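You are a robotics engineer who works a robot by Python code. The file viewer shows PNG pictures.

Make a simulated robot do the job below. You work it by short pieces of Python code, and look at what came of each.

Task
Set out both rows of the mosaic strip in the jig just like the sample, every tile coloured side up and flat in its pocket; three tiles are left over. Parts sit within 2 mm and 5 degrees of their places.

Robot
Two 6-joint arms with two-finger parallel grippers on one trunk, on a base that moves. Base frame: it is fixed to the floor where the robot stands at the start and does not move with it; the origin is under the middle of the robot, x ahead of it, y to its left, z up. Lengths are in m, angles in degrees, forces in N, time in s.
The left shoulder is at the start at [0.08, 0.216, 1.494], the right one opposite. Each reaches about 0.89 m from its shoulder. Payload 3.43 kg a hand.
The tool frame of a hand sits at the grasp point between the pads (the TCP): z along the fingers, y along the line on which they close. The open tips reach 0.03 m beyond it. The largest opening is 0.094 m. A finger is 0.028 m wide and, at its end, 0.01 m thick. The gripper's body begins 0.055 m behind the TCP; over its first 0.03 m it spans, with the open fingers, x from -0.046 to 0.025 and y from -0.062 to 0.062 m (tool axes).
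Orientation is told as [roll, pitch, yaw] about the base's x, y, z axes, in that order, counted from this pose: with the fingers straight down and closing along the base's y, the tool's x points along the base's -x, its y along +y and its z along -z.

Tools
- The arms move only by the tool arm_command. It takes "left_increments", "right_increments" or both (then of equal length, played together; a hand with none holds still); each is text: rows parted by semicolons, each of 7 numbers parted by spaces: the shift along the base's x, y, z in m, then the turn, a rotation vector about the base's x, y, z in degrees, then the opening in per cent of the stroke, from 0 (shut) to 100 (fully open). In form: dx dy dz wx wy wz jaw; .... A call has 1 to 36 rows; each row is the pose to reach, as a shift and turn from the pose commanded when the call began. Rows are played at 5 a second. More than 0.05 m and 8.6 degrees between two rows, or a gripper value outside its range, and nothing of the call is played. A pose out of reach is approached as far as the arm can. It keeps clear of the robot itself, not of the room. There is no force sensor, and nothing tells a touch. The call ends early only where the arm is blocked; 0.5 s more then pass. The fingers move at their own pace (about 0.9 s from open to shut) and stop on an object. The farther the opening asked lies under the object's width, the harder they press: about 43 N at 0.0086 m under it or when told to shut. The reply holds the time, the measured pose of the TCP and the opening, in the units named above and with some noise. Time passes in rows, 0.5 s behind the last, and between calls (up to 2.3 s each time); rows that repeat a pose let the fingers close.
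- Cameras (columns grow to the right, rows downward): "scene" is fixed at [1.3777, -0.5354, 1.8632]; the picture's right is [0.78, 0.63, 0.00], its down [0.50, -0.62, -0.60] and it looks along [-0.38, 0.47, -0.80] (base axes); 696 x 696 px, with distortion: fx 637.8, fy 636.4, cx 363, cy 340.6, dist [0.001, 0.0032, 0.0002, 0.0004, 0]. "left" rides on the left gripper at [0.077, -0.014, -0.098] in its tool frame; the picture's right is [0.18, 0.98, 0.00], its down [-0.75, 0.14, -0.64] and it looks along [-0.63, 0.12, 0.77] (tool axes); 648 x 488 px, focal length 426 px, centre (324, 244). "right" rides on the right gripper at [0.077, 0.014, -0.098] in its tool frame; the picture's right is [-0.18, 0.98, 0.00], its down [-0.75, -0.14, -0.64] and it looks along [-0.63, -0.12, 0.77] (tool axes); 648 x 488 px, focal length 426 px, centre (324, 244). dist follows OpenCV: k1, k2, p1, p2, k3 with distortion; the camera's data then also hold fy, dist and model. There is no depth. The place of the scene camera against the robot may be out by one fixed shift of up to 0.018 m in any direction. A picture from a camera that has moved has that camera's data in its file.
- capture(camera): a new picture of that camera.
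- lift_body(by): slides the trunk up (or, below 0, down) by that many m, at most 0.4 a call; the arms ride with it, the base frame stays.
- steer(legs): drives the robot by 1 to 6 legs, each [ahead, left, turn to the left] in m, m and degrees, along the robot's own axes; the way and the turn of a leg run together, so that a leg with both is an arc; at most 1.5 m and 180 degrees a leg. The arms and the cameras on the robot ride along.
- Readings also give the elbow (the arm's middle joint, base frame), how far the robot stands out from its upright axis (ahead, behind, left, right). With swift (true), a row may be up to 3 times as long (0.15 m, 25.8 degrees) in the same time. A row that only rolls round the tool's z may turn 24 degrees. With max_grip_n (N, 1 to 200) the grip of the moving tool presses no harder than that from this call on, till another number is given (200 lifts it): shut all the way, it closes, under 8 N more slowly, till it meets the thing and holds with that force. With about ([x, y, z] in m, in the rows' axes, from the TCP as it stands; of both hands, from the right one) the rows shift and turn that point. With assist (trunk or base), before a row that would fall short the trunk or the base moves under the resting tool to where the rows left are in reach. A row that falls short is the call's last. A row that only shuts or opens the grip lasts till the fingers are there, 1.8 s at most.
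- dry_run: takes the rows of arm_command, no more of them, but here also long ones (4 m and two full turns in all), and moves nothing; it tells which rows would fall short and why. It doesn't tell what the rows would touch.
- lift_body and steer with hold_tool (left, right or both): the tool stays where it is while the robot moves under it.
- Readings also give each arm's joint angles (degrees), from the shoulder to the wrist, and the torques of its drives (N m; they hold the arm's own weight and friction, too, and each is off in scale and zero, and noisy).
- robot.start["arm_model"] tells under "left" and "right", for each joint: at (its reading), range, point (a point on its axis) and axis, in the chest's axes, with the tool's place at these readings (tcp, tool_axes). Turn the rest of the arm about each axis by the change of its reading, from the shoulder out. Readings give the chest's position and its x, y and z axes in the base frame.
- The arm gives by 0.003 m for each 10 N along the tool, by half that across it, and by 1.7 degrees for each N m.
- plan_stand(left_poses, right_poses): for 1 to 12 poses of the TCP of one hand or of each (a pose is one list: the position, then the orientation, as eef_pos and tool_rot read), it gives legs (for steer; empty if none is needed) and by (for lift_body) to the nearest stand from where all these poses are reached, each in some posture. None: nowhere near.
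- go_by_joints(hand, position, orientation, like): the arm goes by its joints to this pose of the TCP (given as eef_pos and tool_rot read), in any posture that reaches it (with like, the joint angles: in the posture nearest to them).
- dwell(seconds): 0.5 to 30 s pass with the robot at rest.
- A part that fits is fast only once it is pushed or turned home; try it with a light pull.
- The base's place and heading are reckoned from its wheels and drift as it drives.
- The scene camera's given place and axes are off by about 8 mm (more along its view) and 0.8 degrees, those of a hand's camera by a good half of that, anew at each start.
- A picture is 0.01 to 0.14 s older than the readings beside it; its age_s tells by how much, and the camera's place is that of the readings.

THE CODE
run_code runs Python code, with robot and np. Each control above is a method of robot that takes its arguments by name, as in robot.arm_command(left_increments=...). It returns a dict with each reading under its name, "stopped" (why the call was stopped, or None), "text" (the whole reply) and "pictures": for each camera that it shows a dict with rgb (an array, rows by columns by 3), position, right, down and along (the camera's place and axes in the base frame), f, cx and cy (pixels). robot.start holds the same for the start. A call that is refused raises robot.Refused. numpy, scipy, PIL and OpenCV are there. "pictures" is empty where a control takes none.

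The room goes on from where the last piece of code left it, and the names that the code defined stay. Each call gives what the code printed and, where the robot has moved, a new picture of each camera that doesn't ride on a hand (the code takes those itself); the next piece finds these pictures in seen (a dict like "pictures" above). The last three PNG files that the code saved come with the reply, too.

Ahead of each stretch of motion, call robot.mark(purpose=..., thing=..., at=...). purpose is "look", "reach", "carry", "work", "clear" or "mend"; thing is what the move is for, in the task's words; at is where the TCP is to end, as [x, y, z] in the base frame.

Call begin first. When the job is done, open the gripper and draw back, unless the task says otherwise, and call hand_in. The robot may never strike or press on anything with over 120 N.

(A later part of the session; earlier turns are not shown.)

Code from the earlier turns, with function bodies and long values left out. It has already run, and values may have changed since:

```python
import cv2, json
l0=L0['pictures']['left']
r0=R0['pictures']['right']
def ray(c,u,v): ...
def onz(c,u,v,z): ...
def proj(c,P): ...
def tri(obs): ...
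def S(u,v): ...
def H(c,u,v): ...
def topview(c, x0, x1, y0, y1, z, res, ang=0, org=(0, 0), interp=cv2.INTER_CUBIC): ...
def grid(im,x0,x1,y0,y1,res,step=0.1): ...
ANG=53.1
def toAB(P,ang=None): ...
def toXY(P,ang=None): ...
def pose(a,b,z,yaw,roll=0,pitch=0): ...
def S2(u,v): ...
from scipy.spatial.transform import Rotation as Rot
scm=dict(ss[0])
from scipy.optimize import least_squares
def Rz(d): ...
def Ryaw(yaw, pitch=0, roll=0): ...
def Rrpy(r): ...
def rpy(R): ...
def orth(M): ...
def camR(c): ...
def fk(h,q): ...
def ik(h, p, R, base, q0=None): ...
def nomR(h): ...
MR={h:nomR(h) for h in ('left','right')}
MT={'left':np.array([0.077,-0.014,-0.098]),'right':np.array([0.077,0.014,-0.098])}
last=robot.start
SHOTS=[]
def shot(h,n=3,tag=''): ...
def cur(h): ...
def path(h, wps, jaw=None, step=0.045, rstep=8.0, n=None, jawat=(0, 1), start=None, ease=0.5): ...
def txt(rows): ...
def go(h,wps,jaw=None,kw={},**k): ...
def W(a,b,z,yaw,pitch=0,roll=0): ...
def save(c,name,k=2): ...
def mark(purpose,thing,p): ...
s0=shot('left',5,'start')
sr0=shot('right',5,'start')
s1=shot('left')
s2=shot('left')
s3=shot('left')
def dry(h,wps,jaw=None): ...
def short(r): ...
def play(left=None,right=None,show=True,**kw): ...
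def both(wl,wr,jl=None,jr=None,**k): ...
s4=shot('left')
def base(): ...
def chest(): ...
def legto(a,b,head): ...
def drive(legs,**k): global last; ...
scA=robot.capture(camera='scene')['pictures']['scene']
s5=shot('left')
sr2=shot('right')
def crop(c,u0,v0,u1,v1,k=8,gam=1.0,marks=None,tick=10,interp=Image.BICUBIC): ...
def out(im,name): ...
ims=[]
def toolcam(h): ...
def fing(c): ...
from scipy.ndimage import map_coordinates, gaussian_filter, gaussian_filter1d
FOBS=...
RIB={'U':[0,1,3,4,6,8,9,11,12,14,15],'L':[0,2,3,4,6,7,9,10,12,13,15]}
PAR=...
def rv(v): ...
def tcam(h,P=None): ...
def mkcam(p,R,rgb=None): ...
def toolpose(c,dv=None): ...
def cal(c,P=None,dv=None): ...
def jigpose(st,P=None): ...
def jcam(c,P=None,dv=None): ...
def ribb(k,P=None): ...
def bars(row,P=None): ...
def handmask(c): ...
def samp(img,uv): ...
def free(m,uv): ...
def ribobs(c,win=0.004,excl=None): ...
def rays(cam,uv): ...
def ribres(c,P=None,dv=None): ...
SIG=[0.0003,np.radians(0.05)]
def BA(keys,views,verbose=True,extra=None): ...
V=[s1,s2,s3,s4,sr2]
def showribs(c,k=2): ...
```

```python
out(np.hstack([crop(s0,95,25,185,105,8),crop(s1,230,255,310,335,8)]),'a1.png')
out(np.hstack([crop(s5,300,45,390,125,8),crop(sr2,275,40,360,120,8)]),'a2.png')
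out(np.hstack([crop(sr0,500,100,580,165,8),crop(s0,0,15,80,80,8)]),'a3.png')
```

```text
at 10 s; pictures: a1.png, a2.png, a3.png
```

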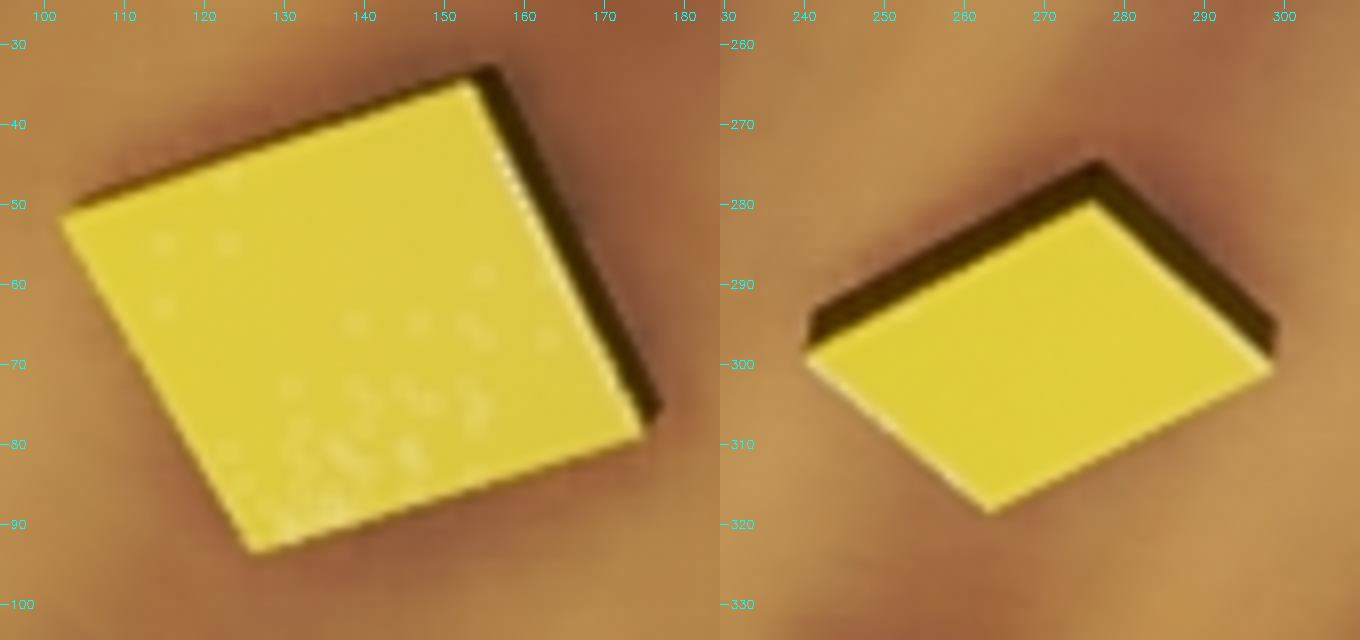

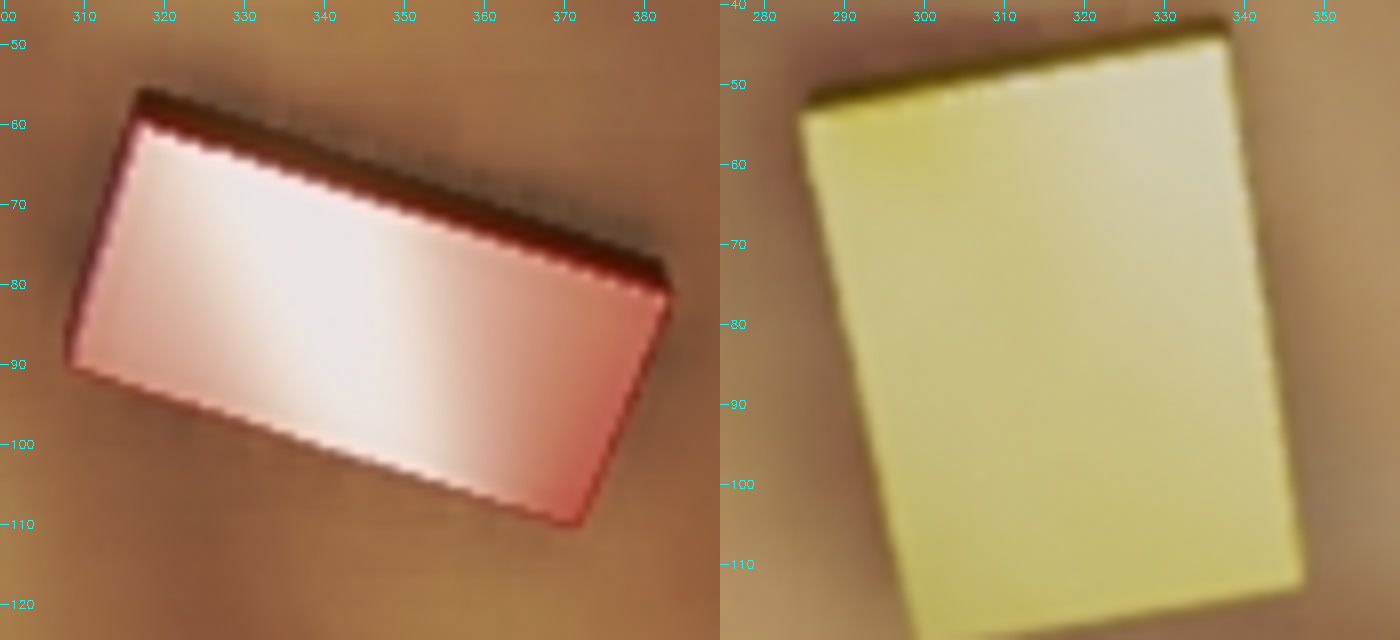

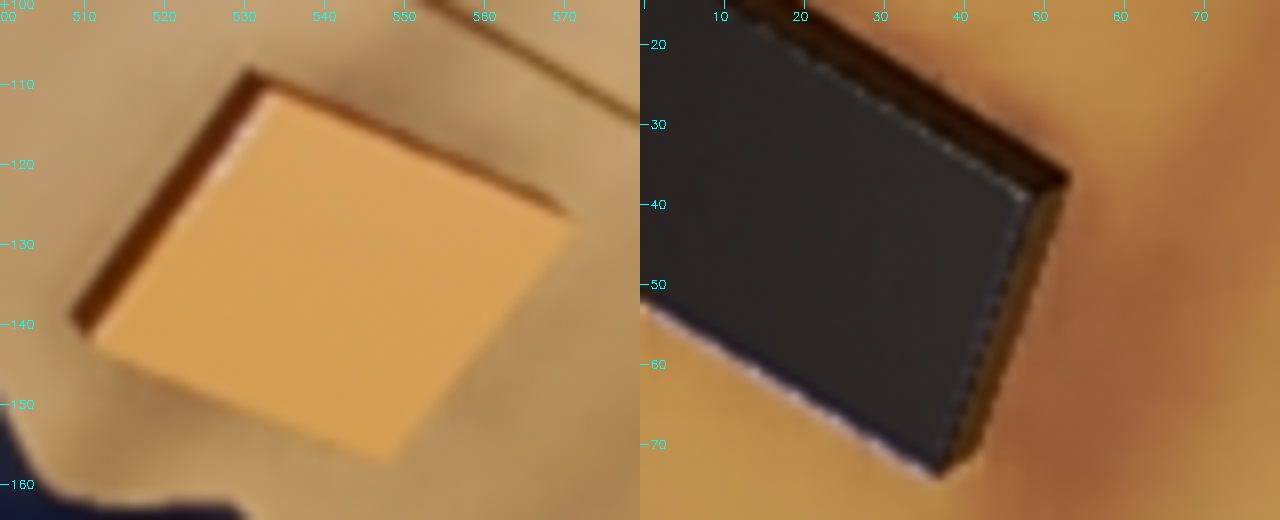

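```python
CS=np.array([[1,1],[1,-1],[-1,-1],[-1,1]])/2
def tcorn(T):
    # T=(a,b,theta,ztop,sa,sb,thick): sa along the tile's own axis theta
    c,s=np.cos(T[2]),np.sin(T[2]);xy=CS*T[4:6]@np.array([[c,s],[-s,c]])+T[:2]
    return np.c_[xy,np.full(4,T[3])],np.c_[xy,np.full(4,T[3]-T[6])]
def tedges(T,cam):
    top,bot=tcorn(T);E=[]
    for i in range(4):
        j=(i+1)%4;m=(top[i]+top[j])/2;n=m[:2]-T[:2];n/=np.linalg.norm(n)
        vis=(cam['position'][:2]-m[:2])@n>0
        sep=np.linalg.norm(np.cross(np.r_[proj(cam,m)-proj(cam,m-[0,0,T[6]]),0],np.r_[(lambda d:d/np.linalg.norm(d))(proj(cam,top[i])-proj(cam,top[j])),0]))
        if vis and sep<2.5:
            if sep<0.8: E.append((0,i,j,9))
            continue
        E.append((0,i,j,sep if vis else 9))
        if vis: E.append((1,i,j,sep))
    return E
def edgeobs(img,cam,T,mask=None,win=2.5,nseg=3,minG=5,only=None):
    img=img.astype(float);cr=tcorn(T);obs=[]
    for lv,i,j,sep in tedges(T,cam):
        if only is not None and not only(lv,i,j): continue
        p,q=proj(cam,cr[lv][i]),proj(cam,cr[lv][j]);d=(q-p)/np.linalg.norm(q-p);n=np.array([-d[1],d[0]]);w=min(win,max(sep*0.5,1.2)) if win<4 else win
        t=np.arange(-w-1,w+1.01,0.125)
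        for k in range(nseg):
            f=0.1+0.8*(k+np.linspace(0,1,12))/nseg;uv=p+(q-p)*f[:,None,None]+t[None,:,None]*n
            if not free(mask if mask is not None else np.zeros((488,648),bool),uv): continue
            pr=np.stack([samp(img[...,ch],uv).mean(0) for ch in range(3)],-1)
            g=np.linalg.norm(gaussian_filter1d(pr,4,axis=0,order=1,mode='nearest'),axis=1)*8
            m=8+g[8:-8].argmax()
            if g[m]<minG or m in(8,len(t)-9): continue
            dt=0.5*(g[m-1]-g[m+1])/(g[m-1]-2*g[m]+g[m+1])
            obs.append((lv,i,j,p+(q-p)*f.mean()+n*(t[m]+dt*0.125)))
    return obs
def edgeres(cam,T,obs):
    cr=[proj(cam,x) for x in tcorn(T)];r=[]
    for lv,i,j,uv in obs:
        p,q=cr[lv][i],cr[lv][j];d=(q-p)/np.linalg.norm(q-p);e=uv-p;r.append(d[0]*e[1]-d[1]*e[0])
    return np.array(r)
def fittile(views,T,fr=(0,1,2),wins=(6,2.5,2,1.5),cams=None,masks=None,**kw):
    T=np.array(T,float);fr=list(fr);cams=cams or [jcam(c) for c in views];masks=masks or [handmask(c) for c in views];Ti=T.copy()
    for w in wins:
        O=[edgeobs(c['rgb'],cam,T,m,w,**kw) for c,cam,m in zip(views,cams,masks)]
        def f(x):
            U=T.copy();U[fr]=x;return np.r_[np.concatenate([edgeres(cam,U,o) for cam,o in zip(cams,O)]),(x-Ti[fr])/np.where(np.array(fr)==2,1,0.05)]
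        s=least_squares(f,T[fr],loss='soft_l1',f_scale=0.4,x_scale=1e-3);T[fr]=s.x
    return T,O,float(np.sqrt((s.fun[:-len(fr)]**2).mean()))
def showtile(c,T,cam=None,k=6,R=60,gam=0.8):
    cam=cam or jcam(c);top,bot=tcorn(T);u,v=proj(cam,top.mean(0)).astype(int)
    mk=[proj(cam,tcorn(T)[lv][[i,j]]) for lv,i,j,_ in tedges(T,cam)]
    return crop(c,u-R,v-R,u+R,v+R,k,gam,marks=mk,tick=20)
def tfrom(c,pts,z,th=0.006):
    cam=jcam(c);d=rays(cam,pts);Q=cam['position']+d*((z-cam['position'][2])/d[:,2])[:,None]
    e=(Q[1]-Q[0]+Q[2]-Q[3])/2;g=(Q[3]-Q[0]+Q[2]-Q[1])/2
    return np.array([*Q.mean(0)[:2],np.arctan2(e[1],e[0]),z,np.linalg.norm(e),np.linalg.norm(g),th])
def pT(T): return 'a %.1f b %.1f th %.2f ztop %.2f size %.2f x %.2f x %.2f'%(T[0]*1e3,T[1]*1e3,np.degrees(T[2]),*(T[3:]*1e3))
for z in(-0.004,-0.006,-0.008):
    print(pT(tfrom(s0,[(101.8,51.7),(153.3,34.3),(175.2,79.2),(126.0,94.2)],z)))
    print(pT(tfrom(s1,[(240,299),(275.7,279.2),(299,301),(263,319)],z)))
    print(pT(tfrom(sr2,[(284.3,53.7),(338,43.8),(347.8,112.7),(300,120.5)],z)));print()
T4=tfrom(s1,[(240,299),(275.7,279.2),(299,301),(263,319)],-0.006)
T4,O,e=fittile([s1,sr2],T4,range(7));print(pT(T4),e)
out(np.hstack([showtile(s1,T4),showtile(sr2,T4)]),'a1.png')
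```

```text
a 86.2 b -256.4 th 63.26 ztop -4.00 size 40.68 x 31.26 x 6.00
a 82.7 b -252.6 th 63.68 ztop -4.00 size 40.45 x 31.53 x 6.00
a 82.3 b -256.2 th 152.74 ztop -4.00 size 30.42 x 40.38 x 6.00

a 86.1 b -257.5 th 63.26 ztop -6.00 size 40.94 x 31.45 x 6.00
a 83.3 b -254.7 th 63.68 ztop -6.00 size 40.78 x 31.78 x 6.00
a 82.8 b -255.7 th 152.74 ztop -6.00 size 30.66 x 40.70 x 6.00

a 86.0 b -258.5 th 63.26 ztop -8.00 size 41.20 x 31.65 x 6.00
a 84.0 b -256.9 th 63.68 ztop -8.00 size 41.11 x 32.04 x 6.00
a 83.2 b -255.1 th 152.74 ztop -8.00 size 30.90 x 41.02 x 6.00

a 83.3 b -255.5 th 62.89 ztop -6.84 size 40.98 x 30.91 x 6.55 0.20628538002732077
at 10 s; pictures: a1.png
```

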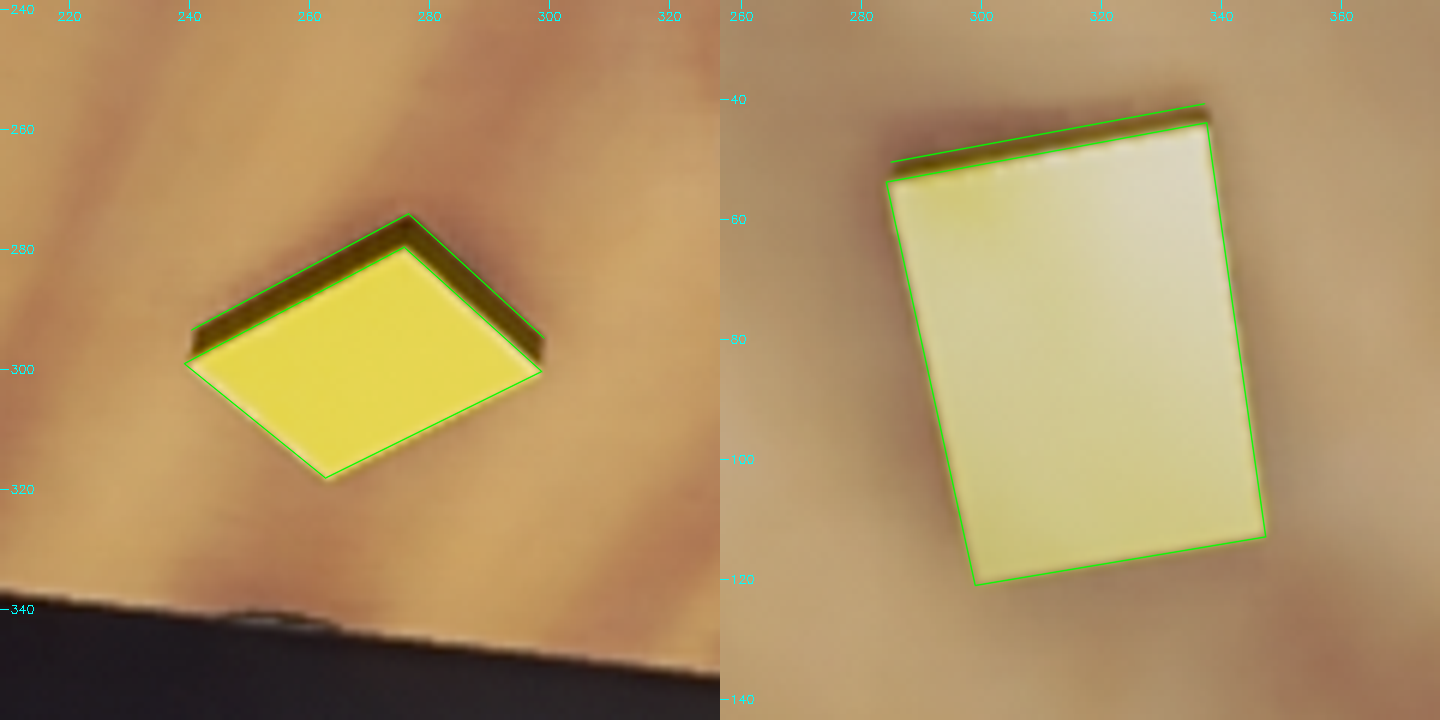

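```python
for c in (s2,sr2,s4):
    cam=jcam(c);print(c['id'],[(round(abs(ribb(o[2])-cam['position'][1])/cam['position'][2],2),round(o[5]*1e3,2)) for o in c['rib'] if o[0]=='s' and o[3]<.5])
    print('   bars',[(round(abs(bars(o[1])[o[3]]-cam['position'][0])/cam['position'][2],2),round(o[5]*1e3,2)) for o in c['rib'] if o[0]=='b'][:8])
T4s0,O0,e=fittile([s0],T4+[0.003,-0.003,0,0,0,0,0]);print(pT(T4s0),e)
TOBS={'T4':[(s0,O0[0]),(s1,O[0]),(sr2,O[1])]}
PAR['T4']=T4[:3].copy();PAR['TS']=np.array([-0.0068,0.006,0.003])  # ztop on bench, thickness, joint
TSZ={'T4':('B','L')}
def size(code,P=None):
    P=P or PAR;u=P['jig'][0];return {'N':u,'B':2*u,'L':P['jig'][3]-P['jig'][4]}[code]-P['TS'][2]
def fullT(k,P=None):
    P=P or PAR;return np.r_[P[k],P['TS'][0],size(TSZ[k][0],P),size(TSZ[k][1],P),P['TS'][1]]
def extra(P,dv):
    r=[]
    for k,L in TOBS.items():
        for c,o in L:
            if o: r.append(edgeres(jcam(c,P,dv.get(c['id'])),fullT(k,P),o)/0.4)
    return np.concatenate(r)
V=[s0,s1,s2,s3,s4,sr2]
BA(['HEl','HEr','fw','jig','J0','J1','T4','TS'],V,extra=extra);print(extra(PAR,{}).std())
```

```text
3 [(np.float64(0.25), np.float64(1.78)), (np.float64(0.45), np.float64(1.63)), (np.float64(0.54), np.float64(1.59)), (np.float64(0.74), np.float64(1.9)), (np.float64(0.84), np.float64(2.11)), (np.float64(1.03), np.float64(3.0)), (np.float64(1.13), np.float64(3.4)), (np.float64(0.35), np.float64(1.5))]
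   bars [(np.float64(0.06), np.float64(1.74)), (np.float64(0.25), np.float64(1.52)), (np.float64(0.06), np.float64(1.71)), (np.float64(0.25), np.float64(1.63)), (np.float64(0.06), np.float64(1.66)), (np.float64(0.25), np.float64(1.74)), (np.float64(0.06), np.float64(2.03)), (np.float64(0.25), np.float64(1.98))]
8 [(np.float64(1.26), np.float64(5.56)), (np.float64(1.17), np.float64(5.47)), (np.float64(0.99), np.float64(5.04)), (np.float64(0.9), np.float64(4.58)), (np.float64(0.73), np.float64(3.97)), (np.float64(0.64), np.float64(3.87)), (np.float64(1.35), np.float64(5.77)), (np.float64(1.17), np.float64(5.53)), (np.float64(1.08), np.float64(5.39)), (np.float64(0.9), np.float64(4.37)), (np.float64(0.82), np.float64(4.37)), (np.float64(0.64), np.float64(3.83))]
   bars [(np.float64(0.07), np.float64(2.21)), (np.float64(0.07), np.float64(2.11)), (np.float64(0.07), np.float64(2.15)), (np.float64(0.07), np.float64(2.25)), (np.float64(0.07), np.float64(2.13)), (np.float64(0.14), np.float64(2.22)), (np.float64(0.28), np.float64(2.42)), (np.float64(0.14), np.float64(2.35))]
5 []
   bars [(np.float64(0.12), np.float64(1.81)), (np.float64(0.12), np.float64(1.87)), (np.float64(0.12), np.float64(1.63)), (np.float64(0.12), np.float64(1.68))]
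a 86.2 b -257.8 th 62.89 ztop -6.84 size 40.98 x 30.91 x 6.55 0.09815249142481935
HEl [-1.13  1.09  3.89  3.09 -2.51  2.34] +- [0.4  0.36 0.48 1.93 1.78 1.66]
HEr [ 1.05  4.91 -0.59 -4.29  2.96 -2.15] +- [0.43 0.46 0.58 2.48 2.33 2.32]
fw [13.9   1.19] +- [0.09 0.16]
jig [ 22.36   8.88  53.46  -8.88 -43.48   0.46] +- [0.06 0.04 0.18 0.04 0.15 0.48]
J0 [463.98   8.44 837.49   0.74  -0.01   1.77] +- [0.3  0.32 0.75 1.06 1.01 1.75]
J1 [467.27  -2.81 836.59   0.44   0.05  -6.6 ] +- [0.93 0.92 0.91 1.05 1.03 2.52]
T4 [  84.66 -258.96 1098.52] +- [0.25 0.64 5.98]
TS [-7.21  6.65  3.08] +- [0.31 0.27 0.14]
finger rms 0.57
0 left 0 rms px None [-0.25 -0.18 -0.05 -0.27  0.5  -0.31]
2 left 24 rms px 0.11 [ 1.09 -0.11  0.52 -0.25 -0.91  0.61]
3 left 40 rms px 0.14 [ 0.06 -0.24 -0.45 -0.17  0.16 -0.44]
4 left 39 rms px 0.12 [-0.42  0.98 -0.11  0.43  0.03  0.3 ]
5 left 6 rms px 0.08 [-0.02 -0.   -0.01 -0.02 -0.01  0.08]
8 right 35 rms px 0.08 [-0.   -0.    0.14 -0.04  0.05 -0.  ]
0.31288730419805105
at 10 s; pictures: none, as the robot has not moved
```

```python
_shot=shot
STAND=1
def shot(h,n=3,tag=''):
    c=_shot(h,n,tag);c['stand']=STAND;c['dv']=np.zeros(6);return c
for c in SHOTS:
    h=c['hand'];print(c['id'],h,(c['Rt'].T@(np.array(c['read'][h+'_eef_pos'])-c['pt'])*1e3).round(2),(np.array(c['read'][h+'_tool_rot'])-rpy(c['Rt'])).round(2))
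TSZ['T1']=('B','N')
T1=tfrom(s5,[(316,59.3),(383.3,81.5),(372,111),(307.3,90)],PAR['TS'][0],PAR['TS'][1]);print(pT(T1))
T1,O1,e=fittile([s5],T1,(0,1,2,4,5));print(pT(T1),e)
def JW(a,b,z,th,st=None,pitch=0,roll=0):
    # jig-frame TCP position; th = yaw in the jig frame (deg)
    o,Rj=jigpose(STAND if st is None else st);return o+Rj@np.array([a,b,z]),Rj@Ryaw(th,pitch,roll)
def jtool(c):
    o,Rj=jigpose(c['stand']);p,R=toolpose(c);return Rj.T@(p-o),Rj.T@R
def near(y,ref,per=180): return ref+(y-ref+per/2)%per-per/2
yaw1=near(np.degrees(T1[2])-90,62);print(yaw1,jtool(s5)[0],rpy(jtool(s5)[1]))
zb=PAR['TS'][0]-PAR['TS'][1]
mark('reach','narrow red tile',JW(T1[0],T1[1],zb+0.0325,yaw1)[0])
go('left',[JW(T1[0],T1[1],zb+0.03+0.035,yaw1)]); s6=shot('left');save(s6,'a1.png')
```

```text
0 left [-0.04 -1.03 -0.51] [-0.06 -0.02 -0.03]
1 right [-0.4  -0.9  -1.09] [ 0.02  0.07 -0.05]
2 left [-0.52  0.74 -0.23] [-0.04 -0.1   0.07]
3 left [0.41 0.56 0.09] [-0.1   0.01 -0.17]
4 left [ 0.41  0.33 -0.53] [-0.    0.01 -0.03]
5 left [ 0.25 -1.56  1.31] [-0.05 -0.01  0.19]
6 right [ 1.87 -0.23 -1.1 ] [-0.06  0.07  0.04]
7 left [ 1.14 -0.72  0.58] [-0.03 -0.03 -0.13]
8 right [ 0.53 -0.62 -0.59] [0.   0.02 0.04]
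a -13.0 b 310.1 th 143.09 ztop -7.21 size 41.48 x 18.52 x 6.65
a -12.8 b 309.7 th 143.17 ztop -7.21 size 41.31 x 18.45 x 6.65 0.4255755897951722
53.16769696312804 [-0.0045  0.2929  0.1519] [ 0.2116  0.1529 60.5123]
left 3 rows ab [0.4576 0.3067 0.8899] rpy [ -0.11  -0.13 106.08] open 0.058 read-cam [-0.0003 -0.0015  0.0014] chest z 1.4934 t 10.9
at 11 s; pictures: scene, a1.png
```

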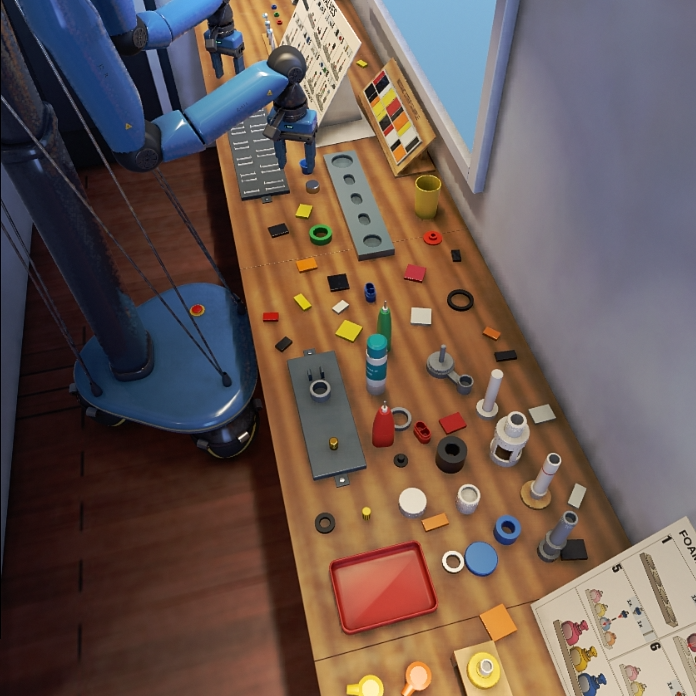

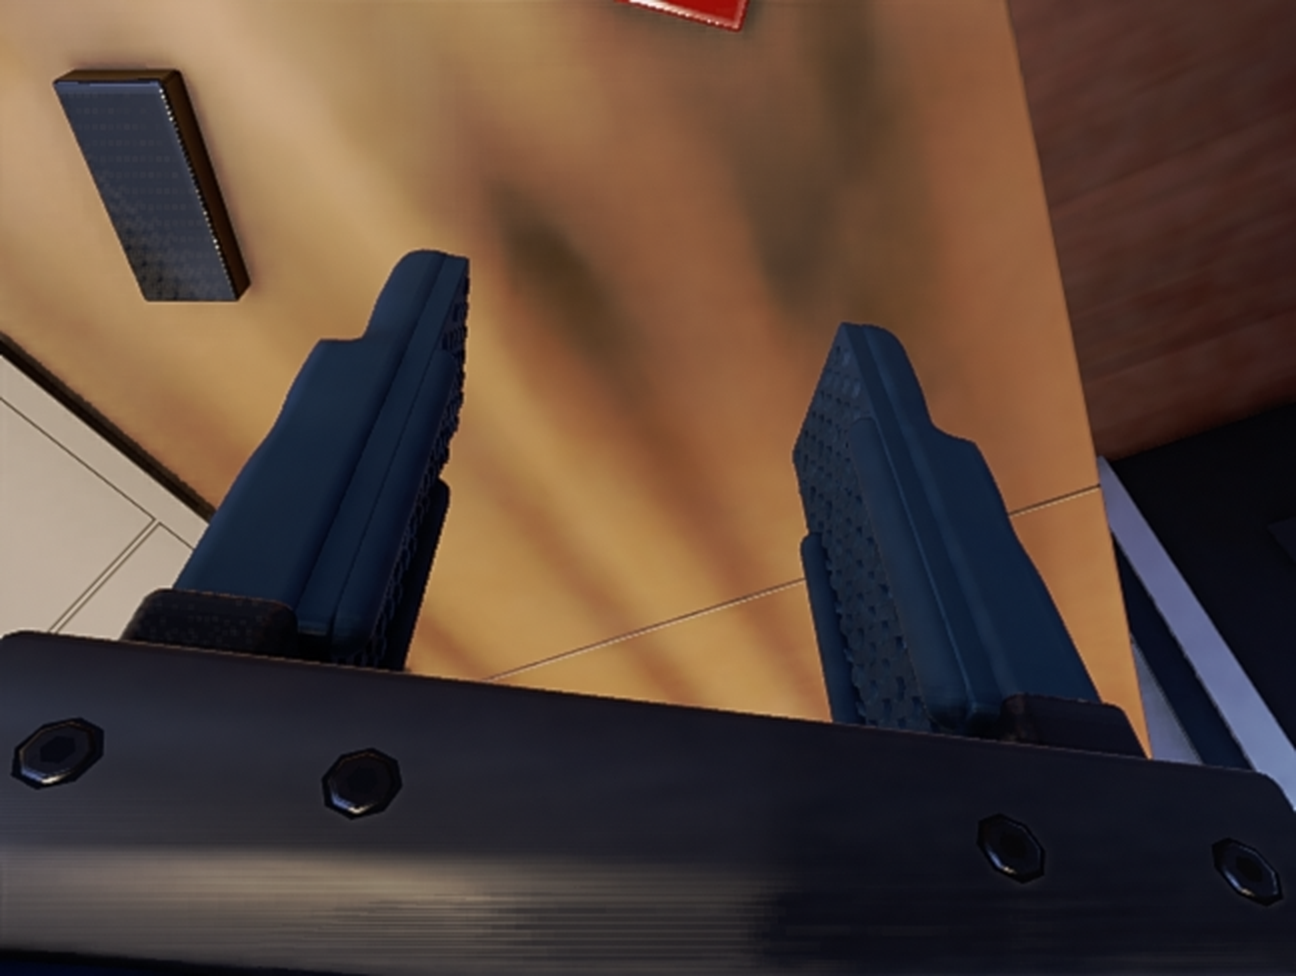

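```python
print(last['text'])
c=shot('left');scn=robot.capture(camera='scene')['pictures']['scene']
def jview(c,a0,a1,b0,b1,z,res):
    return grid(topview(jcam(c),a0,a1,b0,b1,z,res),a0,a1,b0,b1,res,0.02)
out(np.hstack([jview(s5,-0.1,0.12,0.18,0.42,-0.007,0.0004),jview(c,-0.1,0.12,0.18,0.42,-0.007,0.0004)]),'a1.png')
out(np.hstack([crop(scA,190,20,300,130,6,tick=0),crop(scn,190,20,300,130,6,tick=0)]),'a2.png')
```

```text
clock: 10.9
left_eef_pos: [0.0292, 0.5486, 0.8913]
left_tool_rot: [-0.1, -0.2, 106.1]
left_opening: 0.058
left_joint angles: [46.6, -0.8, 0.0, 90.9, 0.1, -89.9, 8.2]
left_joint torques: [-0.71, 5.45, 0.14, 5.21, -0.08, 0.1, 0.02]
left_elbow: [0.0737, 0.235, 1.1318]
right_eef_pos: [0.5433, 0.2718, 0.9943]
right_tool_rot: [-0.2, 0.0, 116.3]
right_opening: 0.0541
right_joint angles: [-17.7, 2.0, 0.0, 106.4, -0.1, -108.3, -47.4]
right_joint torques: [0.54, 10.33, -0.91, 6.96, 0.0, 0.05, -0.12]
right_elbow: [0.4309, -0.0237, 1.1345]
left joints allow a turn about the tool's z of: [180.0, -160.0]
trunk travel left (down, up): [-0.826, 0.014]
robot x, y, heading: [0.1953, 0.0038, 50.9]
stands out: [0.48, 0.398, 0.523, 0.351]
chest position: [0.1939, 0.0041, 1.4934]
chest axes: [[0.6255, 0.7803, 0.0], [-0.7803, 0.6255, 0.0002], [0.0002, -0.0001, 1.0]]
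at 11 s; pictures: a1.png, a2.png
```

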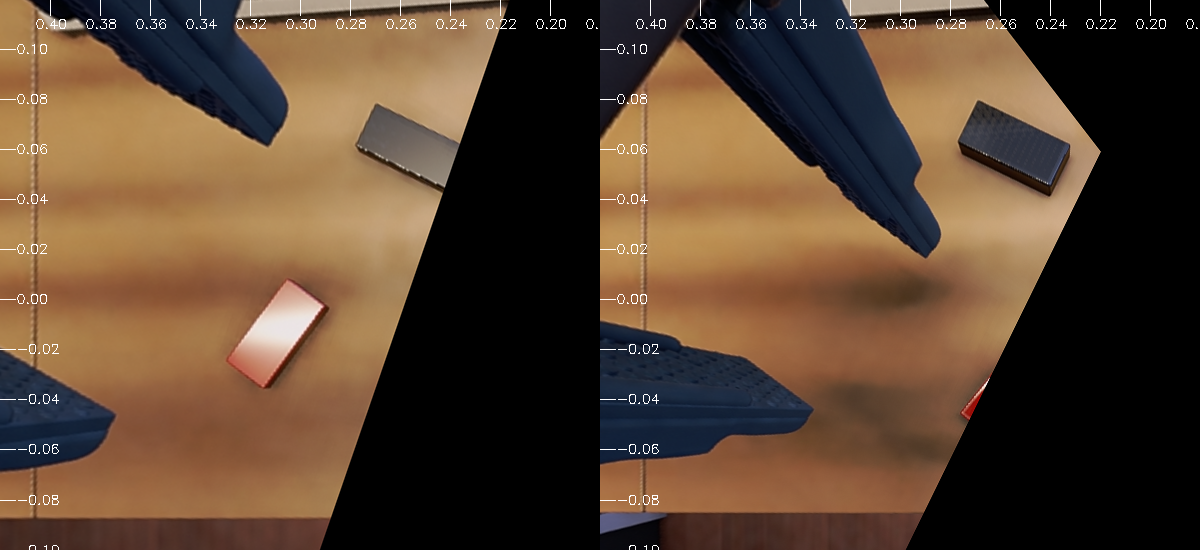

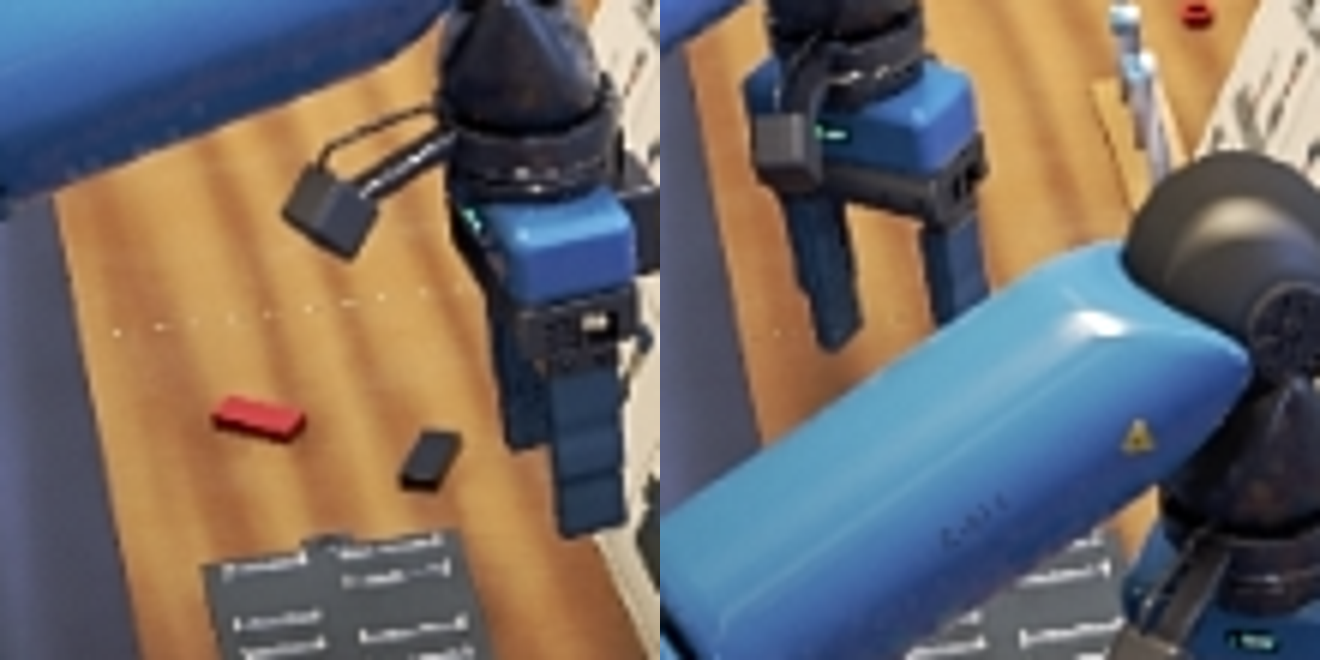

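```python
T1n=T1.copy();T1n[:2]=[-0.034,0.2557]
mark('reach','narrow red tile',JW(T1n[0],T1n[1],zb+0.0325,yaw1)[0])
go('left',[JW(T1n[0],T1n[1],zb+0.03+0.022,yaw1)],n=3); s7=shot('left');save(s7,'a1.png')
```

```text
left 3 rows ab [0.4336 0.2549 0.875 ] rpy [ -0.05  -0.28 105.6 ] open 0.058 read-cam [ 0.0001 -0.0008 -0.001 ] chest z 1.4934 t 12.0
at 12 s; pictures: scene, a1.png
```

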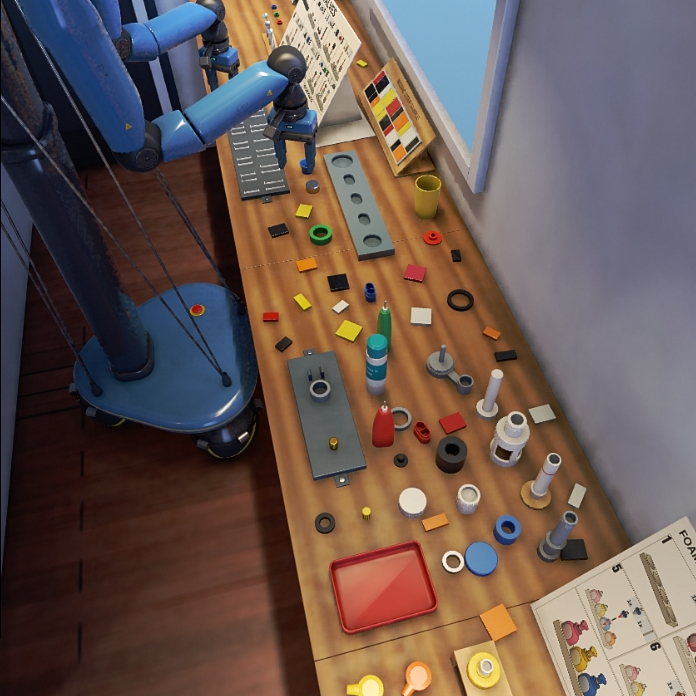

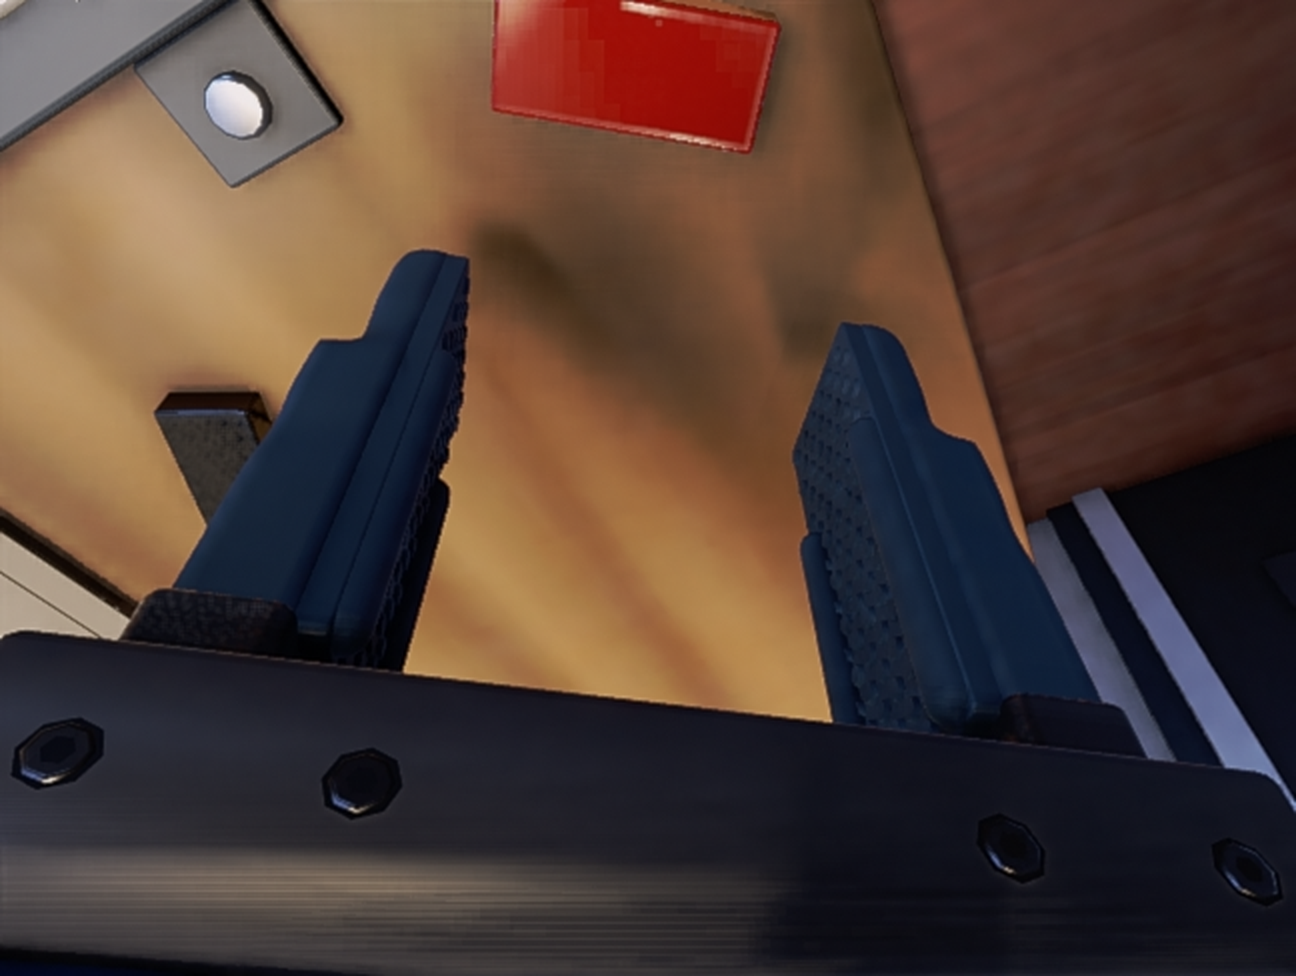

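```python
c=shot('left');print(np.abs(c['rgb'].astype(int)-s7['rgb']).mean())
d=rays(jcam(s7),[(246,55),(375,77),(391,11)]);cam=jcam(s7);Q=cam['position']+d*((PAR['TS'][0]-cam['position'][2])/d[:,2])[:,None];print(Q)
T1n=np.r_[(Q[0,:2]+Q[2,:2])/2,np.arctan2(*(Q[1]-Q[0])[1::-1]),PAR['TS'][0],size('B'),size('N'),PAR['TS'][1]]
T1n,O,e=fittile([c],T1n,(0,1,2,4,5));print(pT(T1n),e)
out(jview(c,-0.1,0.1,0.15,0.35,-0.007,0.0003),'a1.png')
```

```text
2.3772441897726506
[[-0.0306  0.2144 -0.0072]
 [-0.064   0.2387 -0.0072]
 [-0.0754  0.2231 -0.0072]]
a -52.7 b 218.2 th 144.00 ztop -7.21 size 41.15 x 19.09 x 6.65 0.04140384633971472
at 12 s; pictures: a1.png
```

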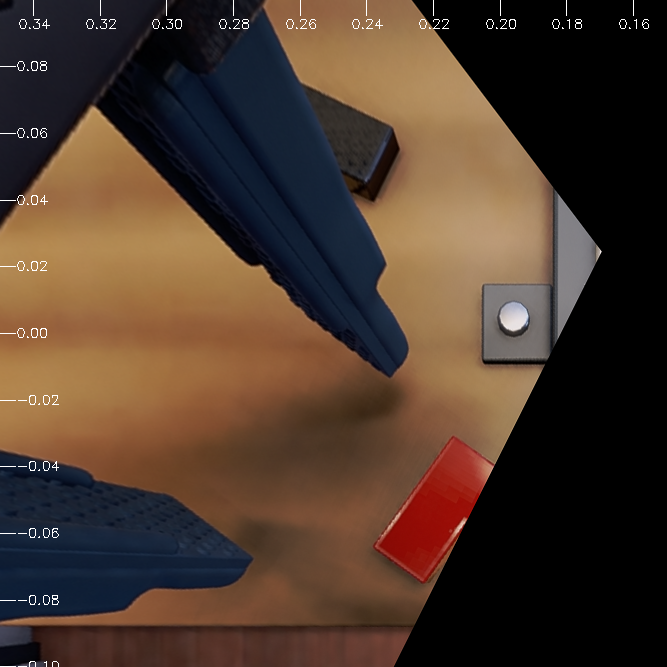

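```python
yaw1=near(np.degrees(T1n[2])-90,54)
off=Ryaw(yaw1)@np.array([-0.001,0,0])
mark('reach','narrow red tile',JW(T1n[0],T1n[1],zb+0.0325,yaw1)[0])
go('left',[JW(T1n[0]+off[0],T1n[1]+off[1],zb+0.03+0.016,yaw1)],jaw=53,n=3); s8=shot('left');save(s8,'a1.png')
T1m,O,e=fittile([s8],T1n,(0,1,2,4,5));print(pT(T1m),e,jtool(s8)[0])
out(showtile(s8,T1m,R=110,k=5),'a2.png')
```

```text
left 3 rows ab [0.4157 0.2139 0.8654] rpy [  0.21   0.14 106.65] open 0.0498 read-cam [-0.0003  0.0008  0.0008] chest z 1.4934 t 13.0
a -53.2 b 216.0 th 144.21 ztop -7.21 size 41.30 x 18.47 x 6.65 0.6074073924803348 [-0.053   0.2163  0.0287]
at 13 s; pictures: scene, a1.png, a2.png
```

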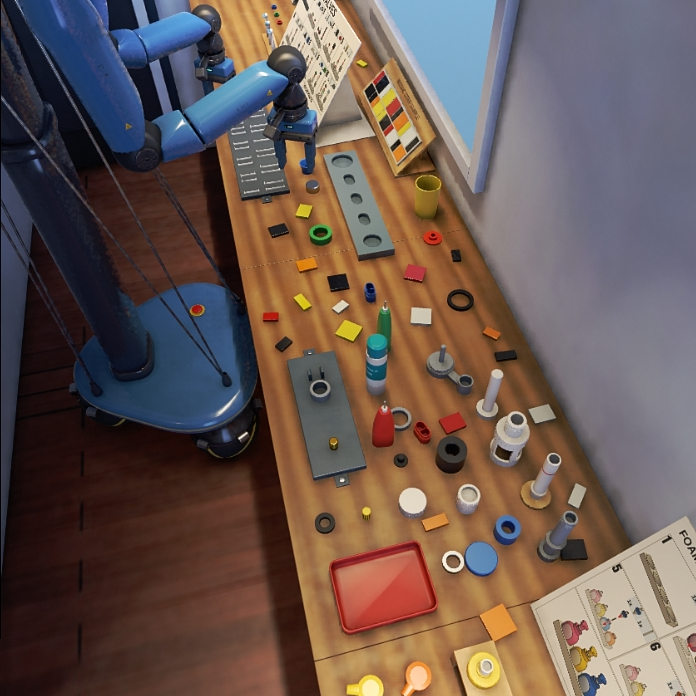

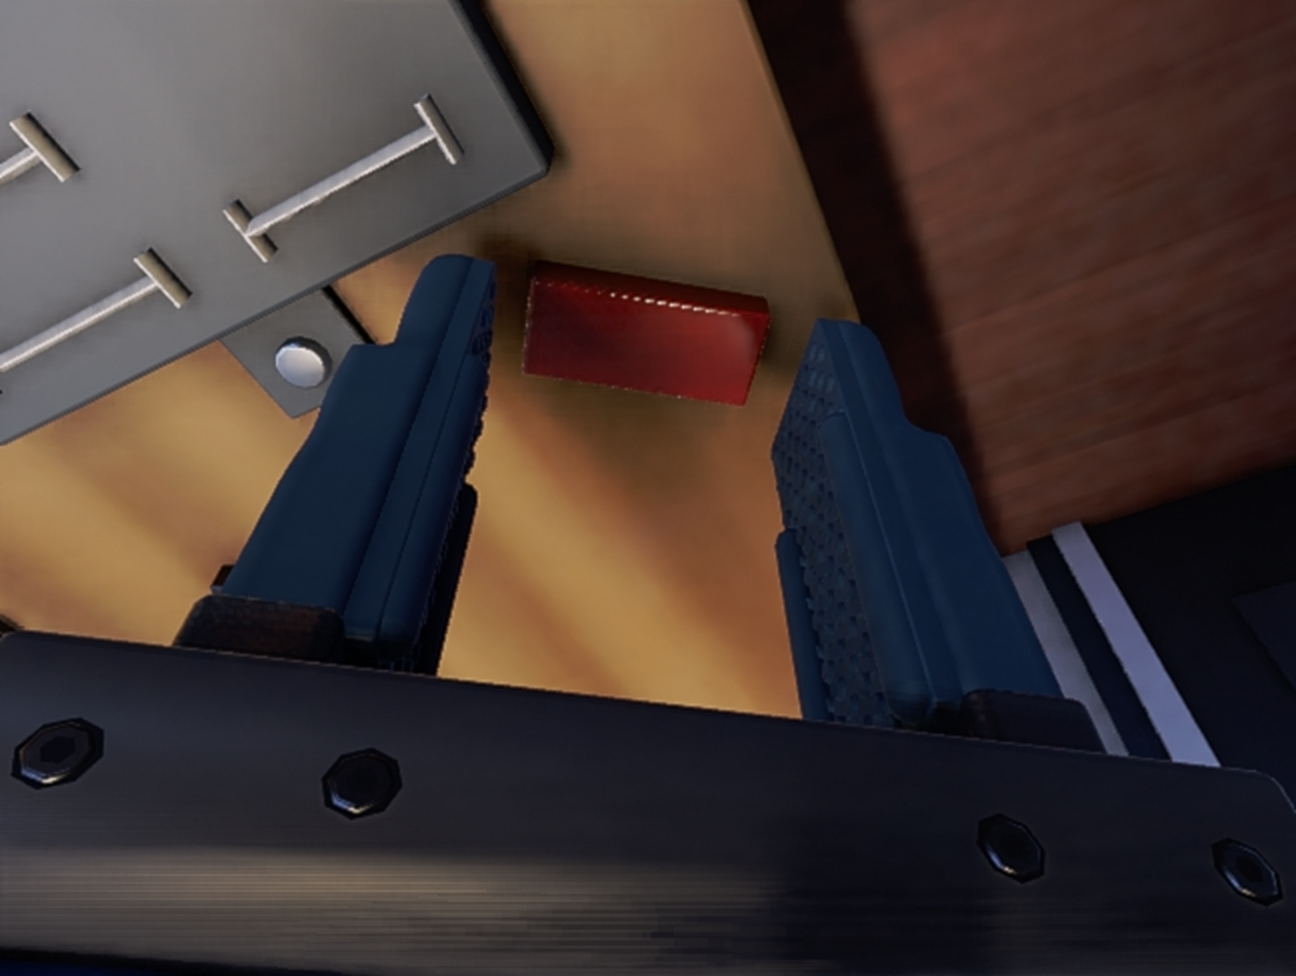

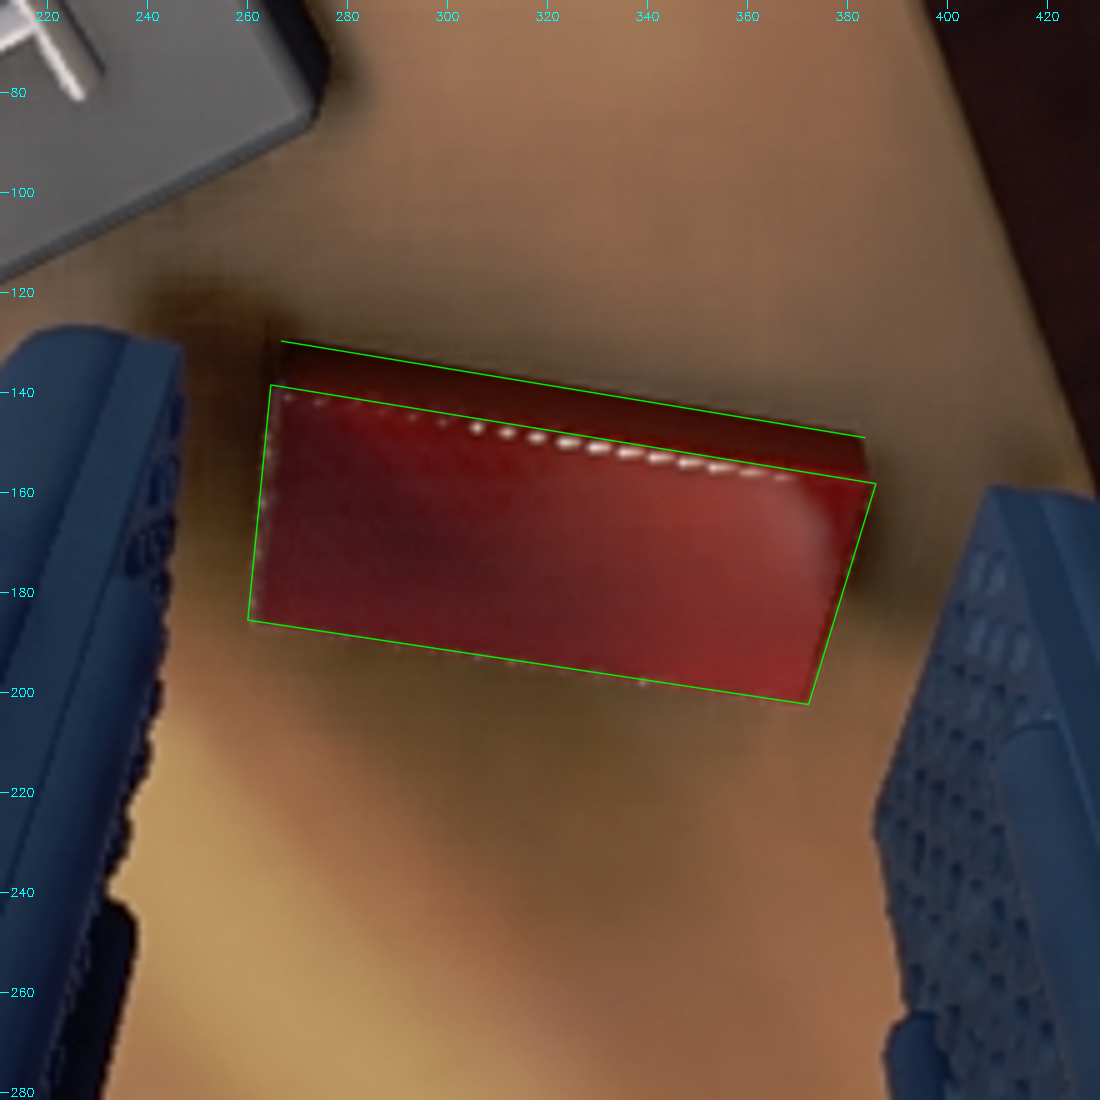

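```python
out(np.hstack([crop(s8,190,35,250,95,12),crop(s8,60,90,150,150,12)]),'a1.png')
out(np.vstack([fing(s8)]),'a2.png')
print([(o[0],o[1],o[2],o[3],round(o[5]*1e3,2)) for o in ribobs(s8,0.005)])
out(showribs(s8),'a3.png')
```

```text
[('s', 'U', 0, 0.28, np.float64(1.73)), ('b', 'U', 0, 0, np.float64(1.05)), ('s', 'L', 0, 0.28, np.float64(1.83)), ('s', 'L', 0, 0.72, np.float64(1.76)), ('b', 'L', 0, 0, np.float64(0.98)), ('b', 'L', 0, 1, np.float64(0.77))]
at 13 s; pictures: a1.png, a2.png, a3.png
```

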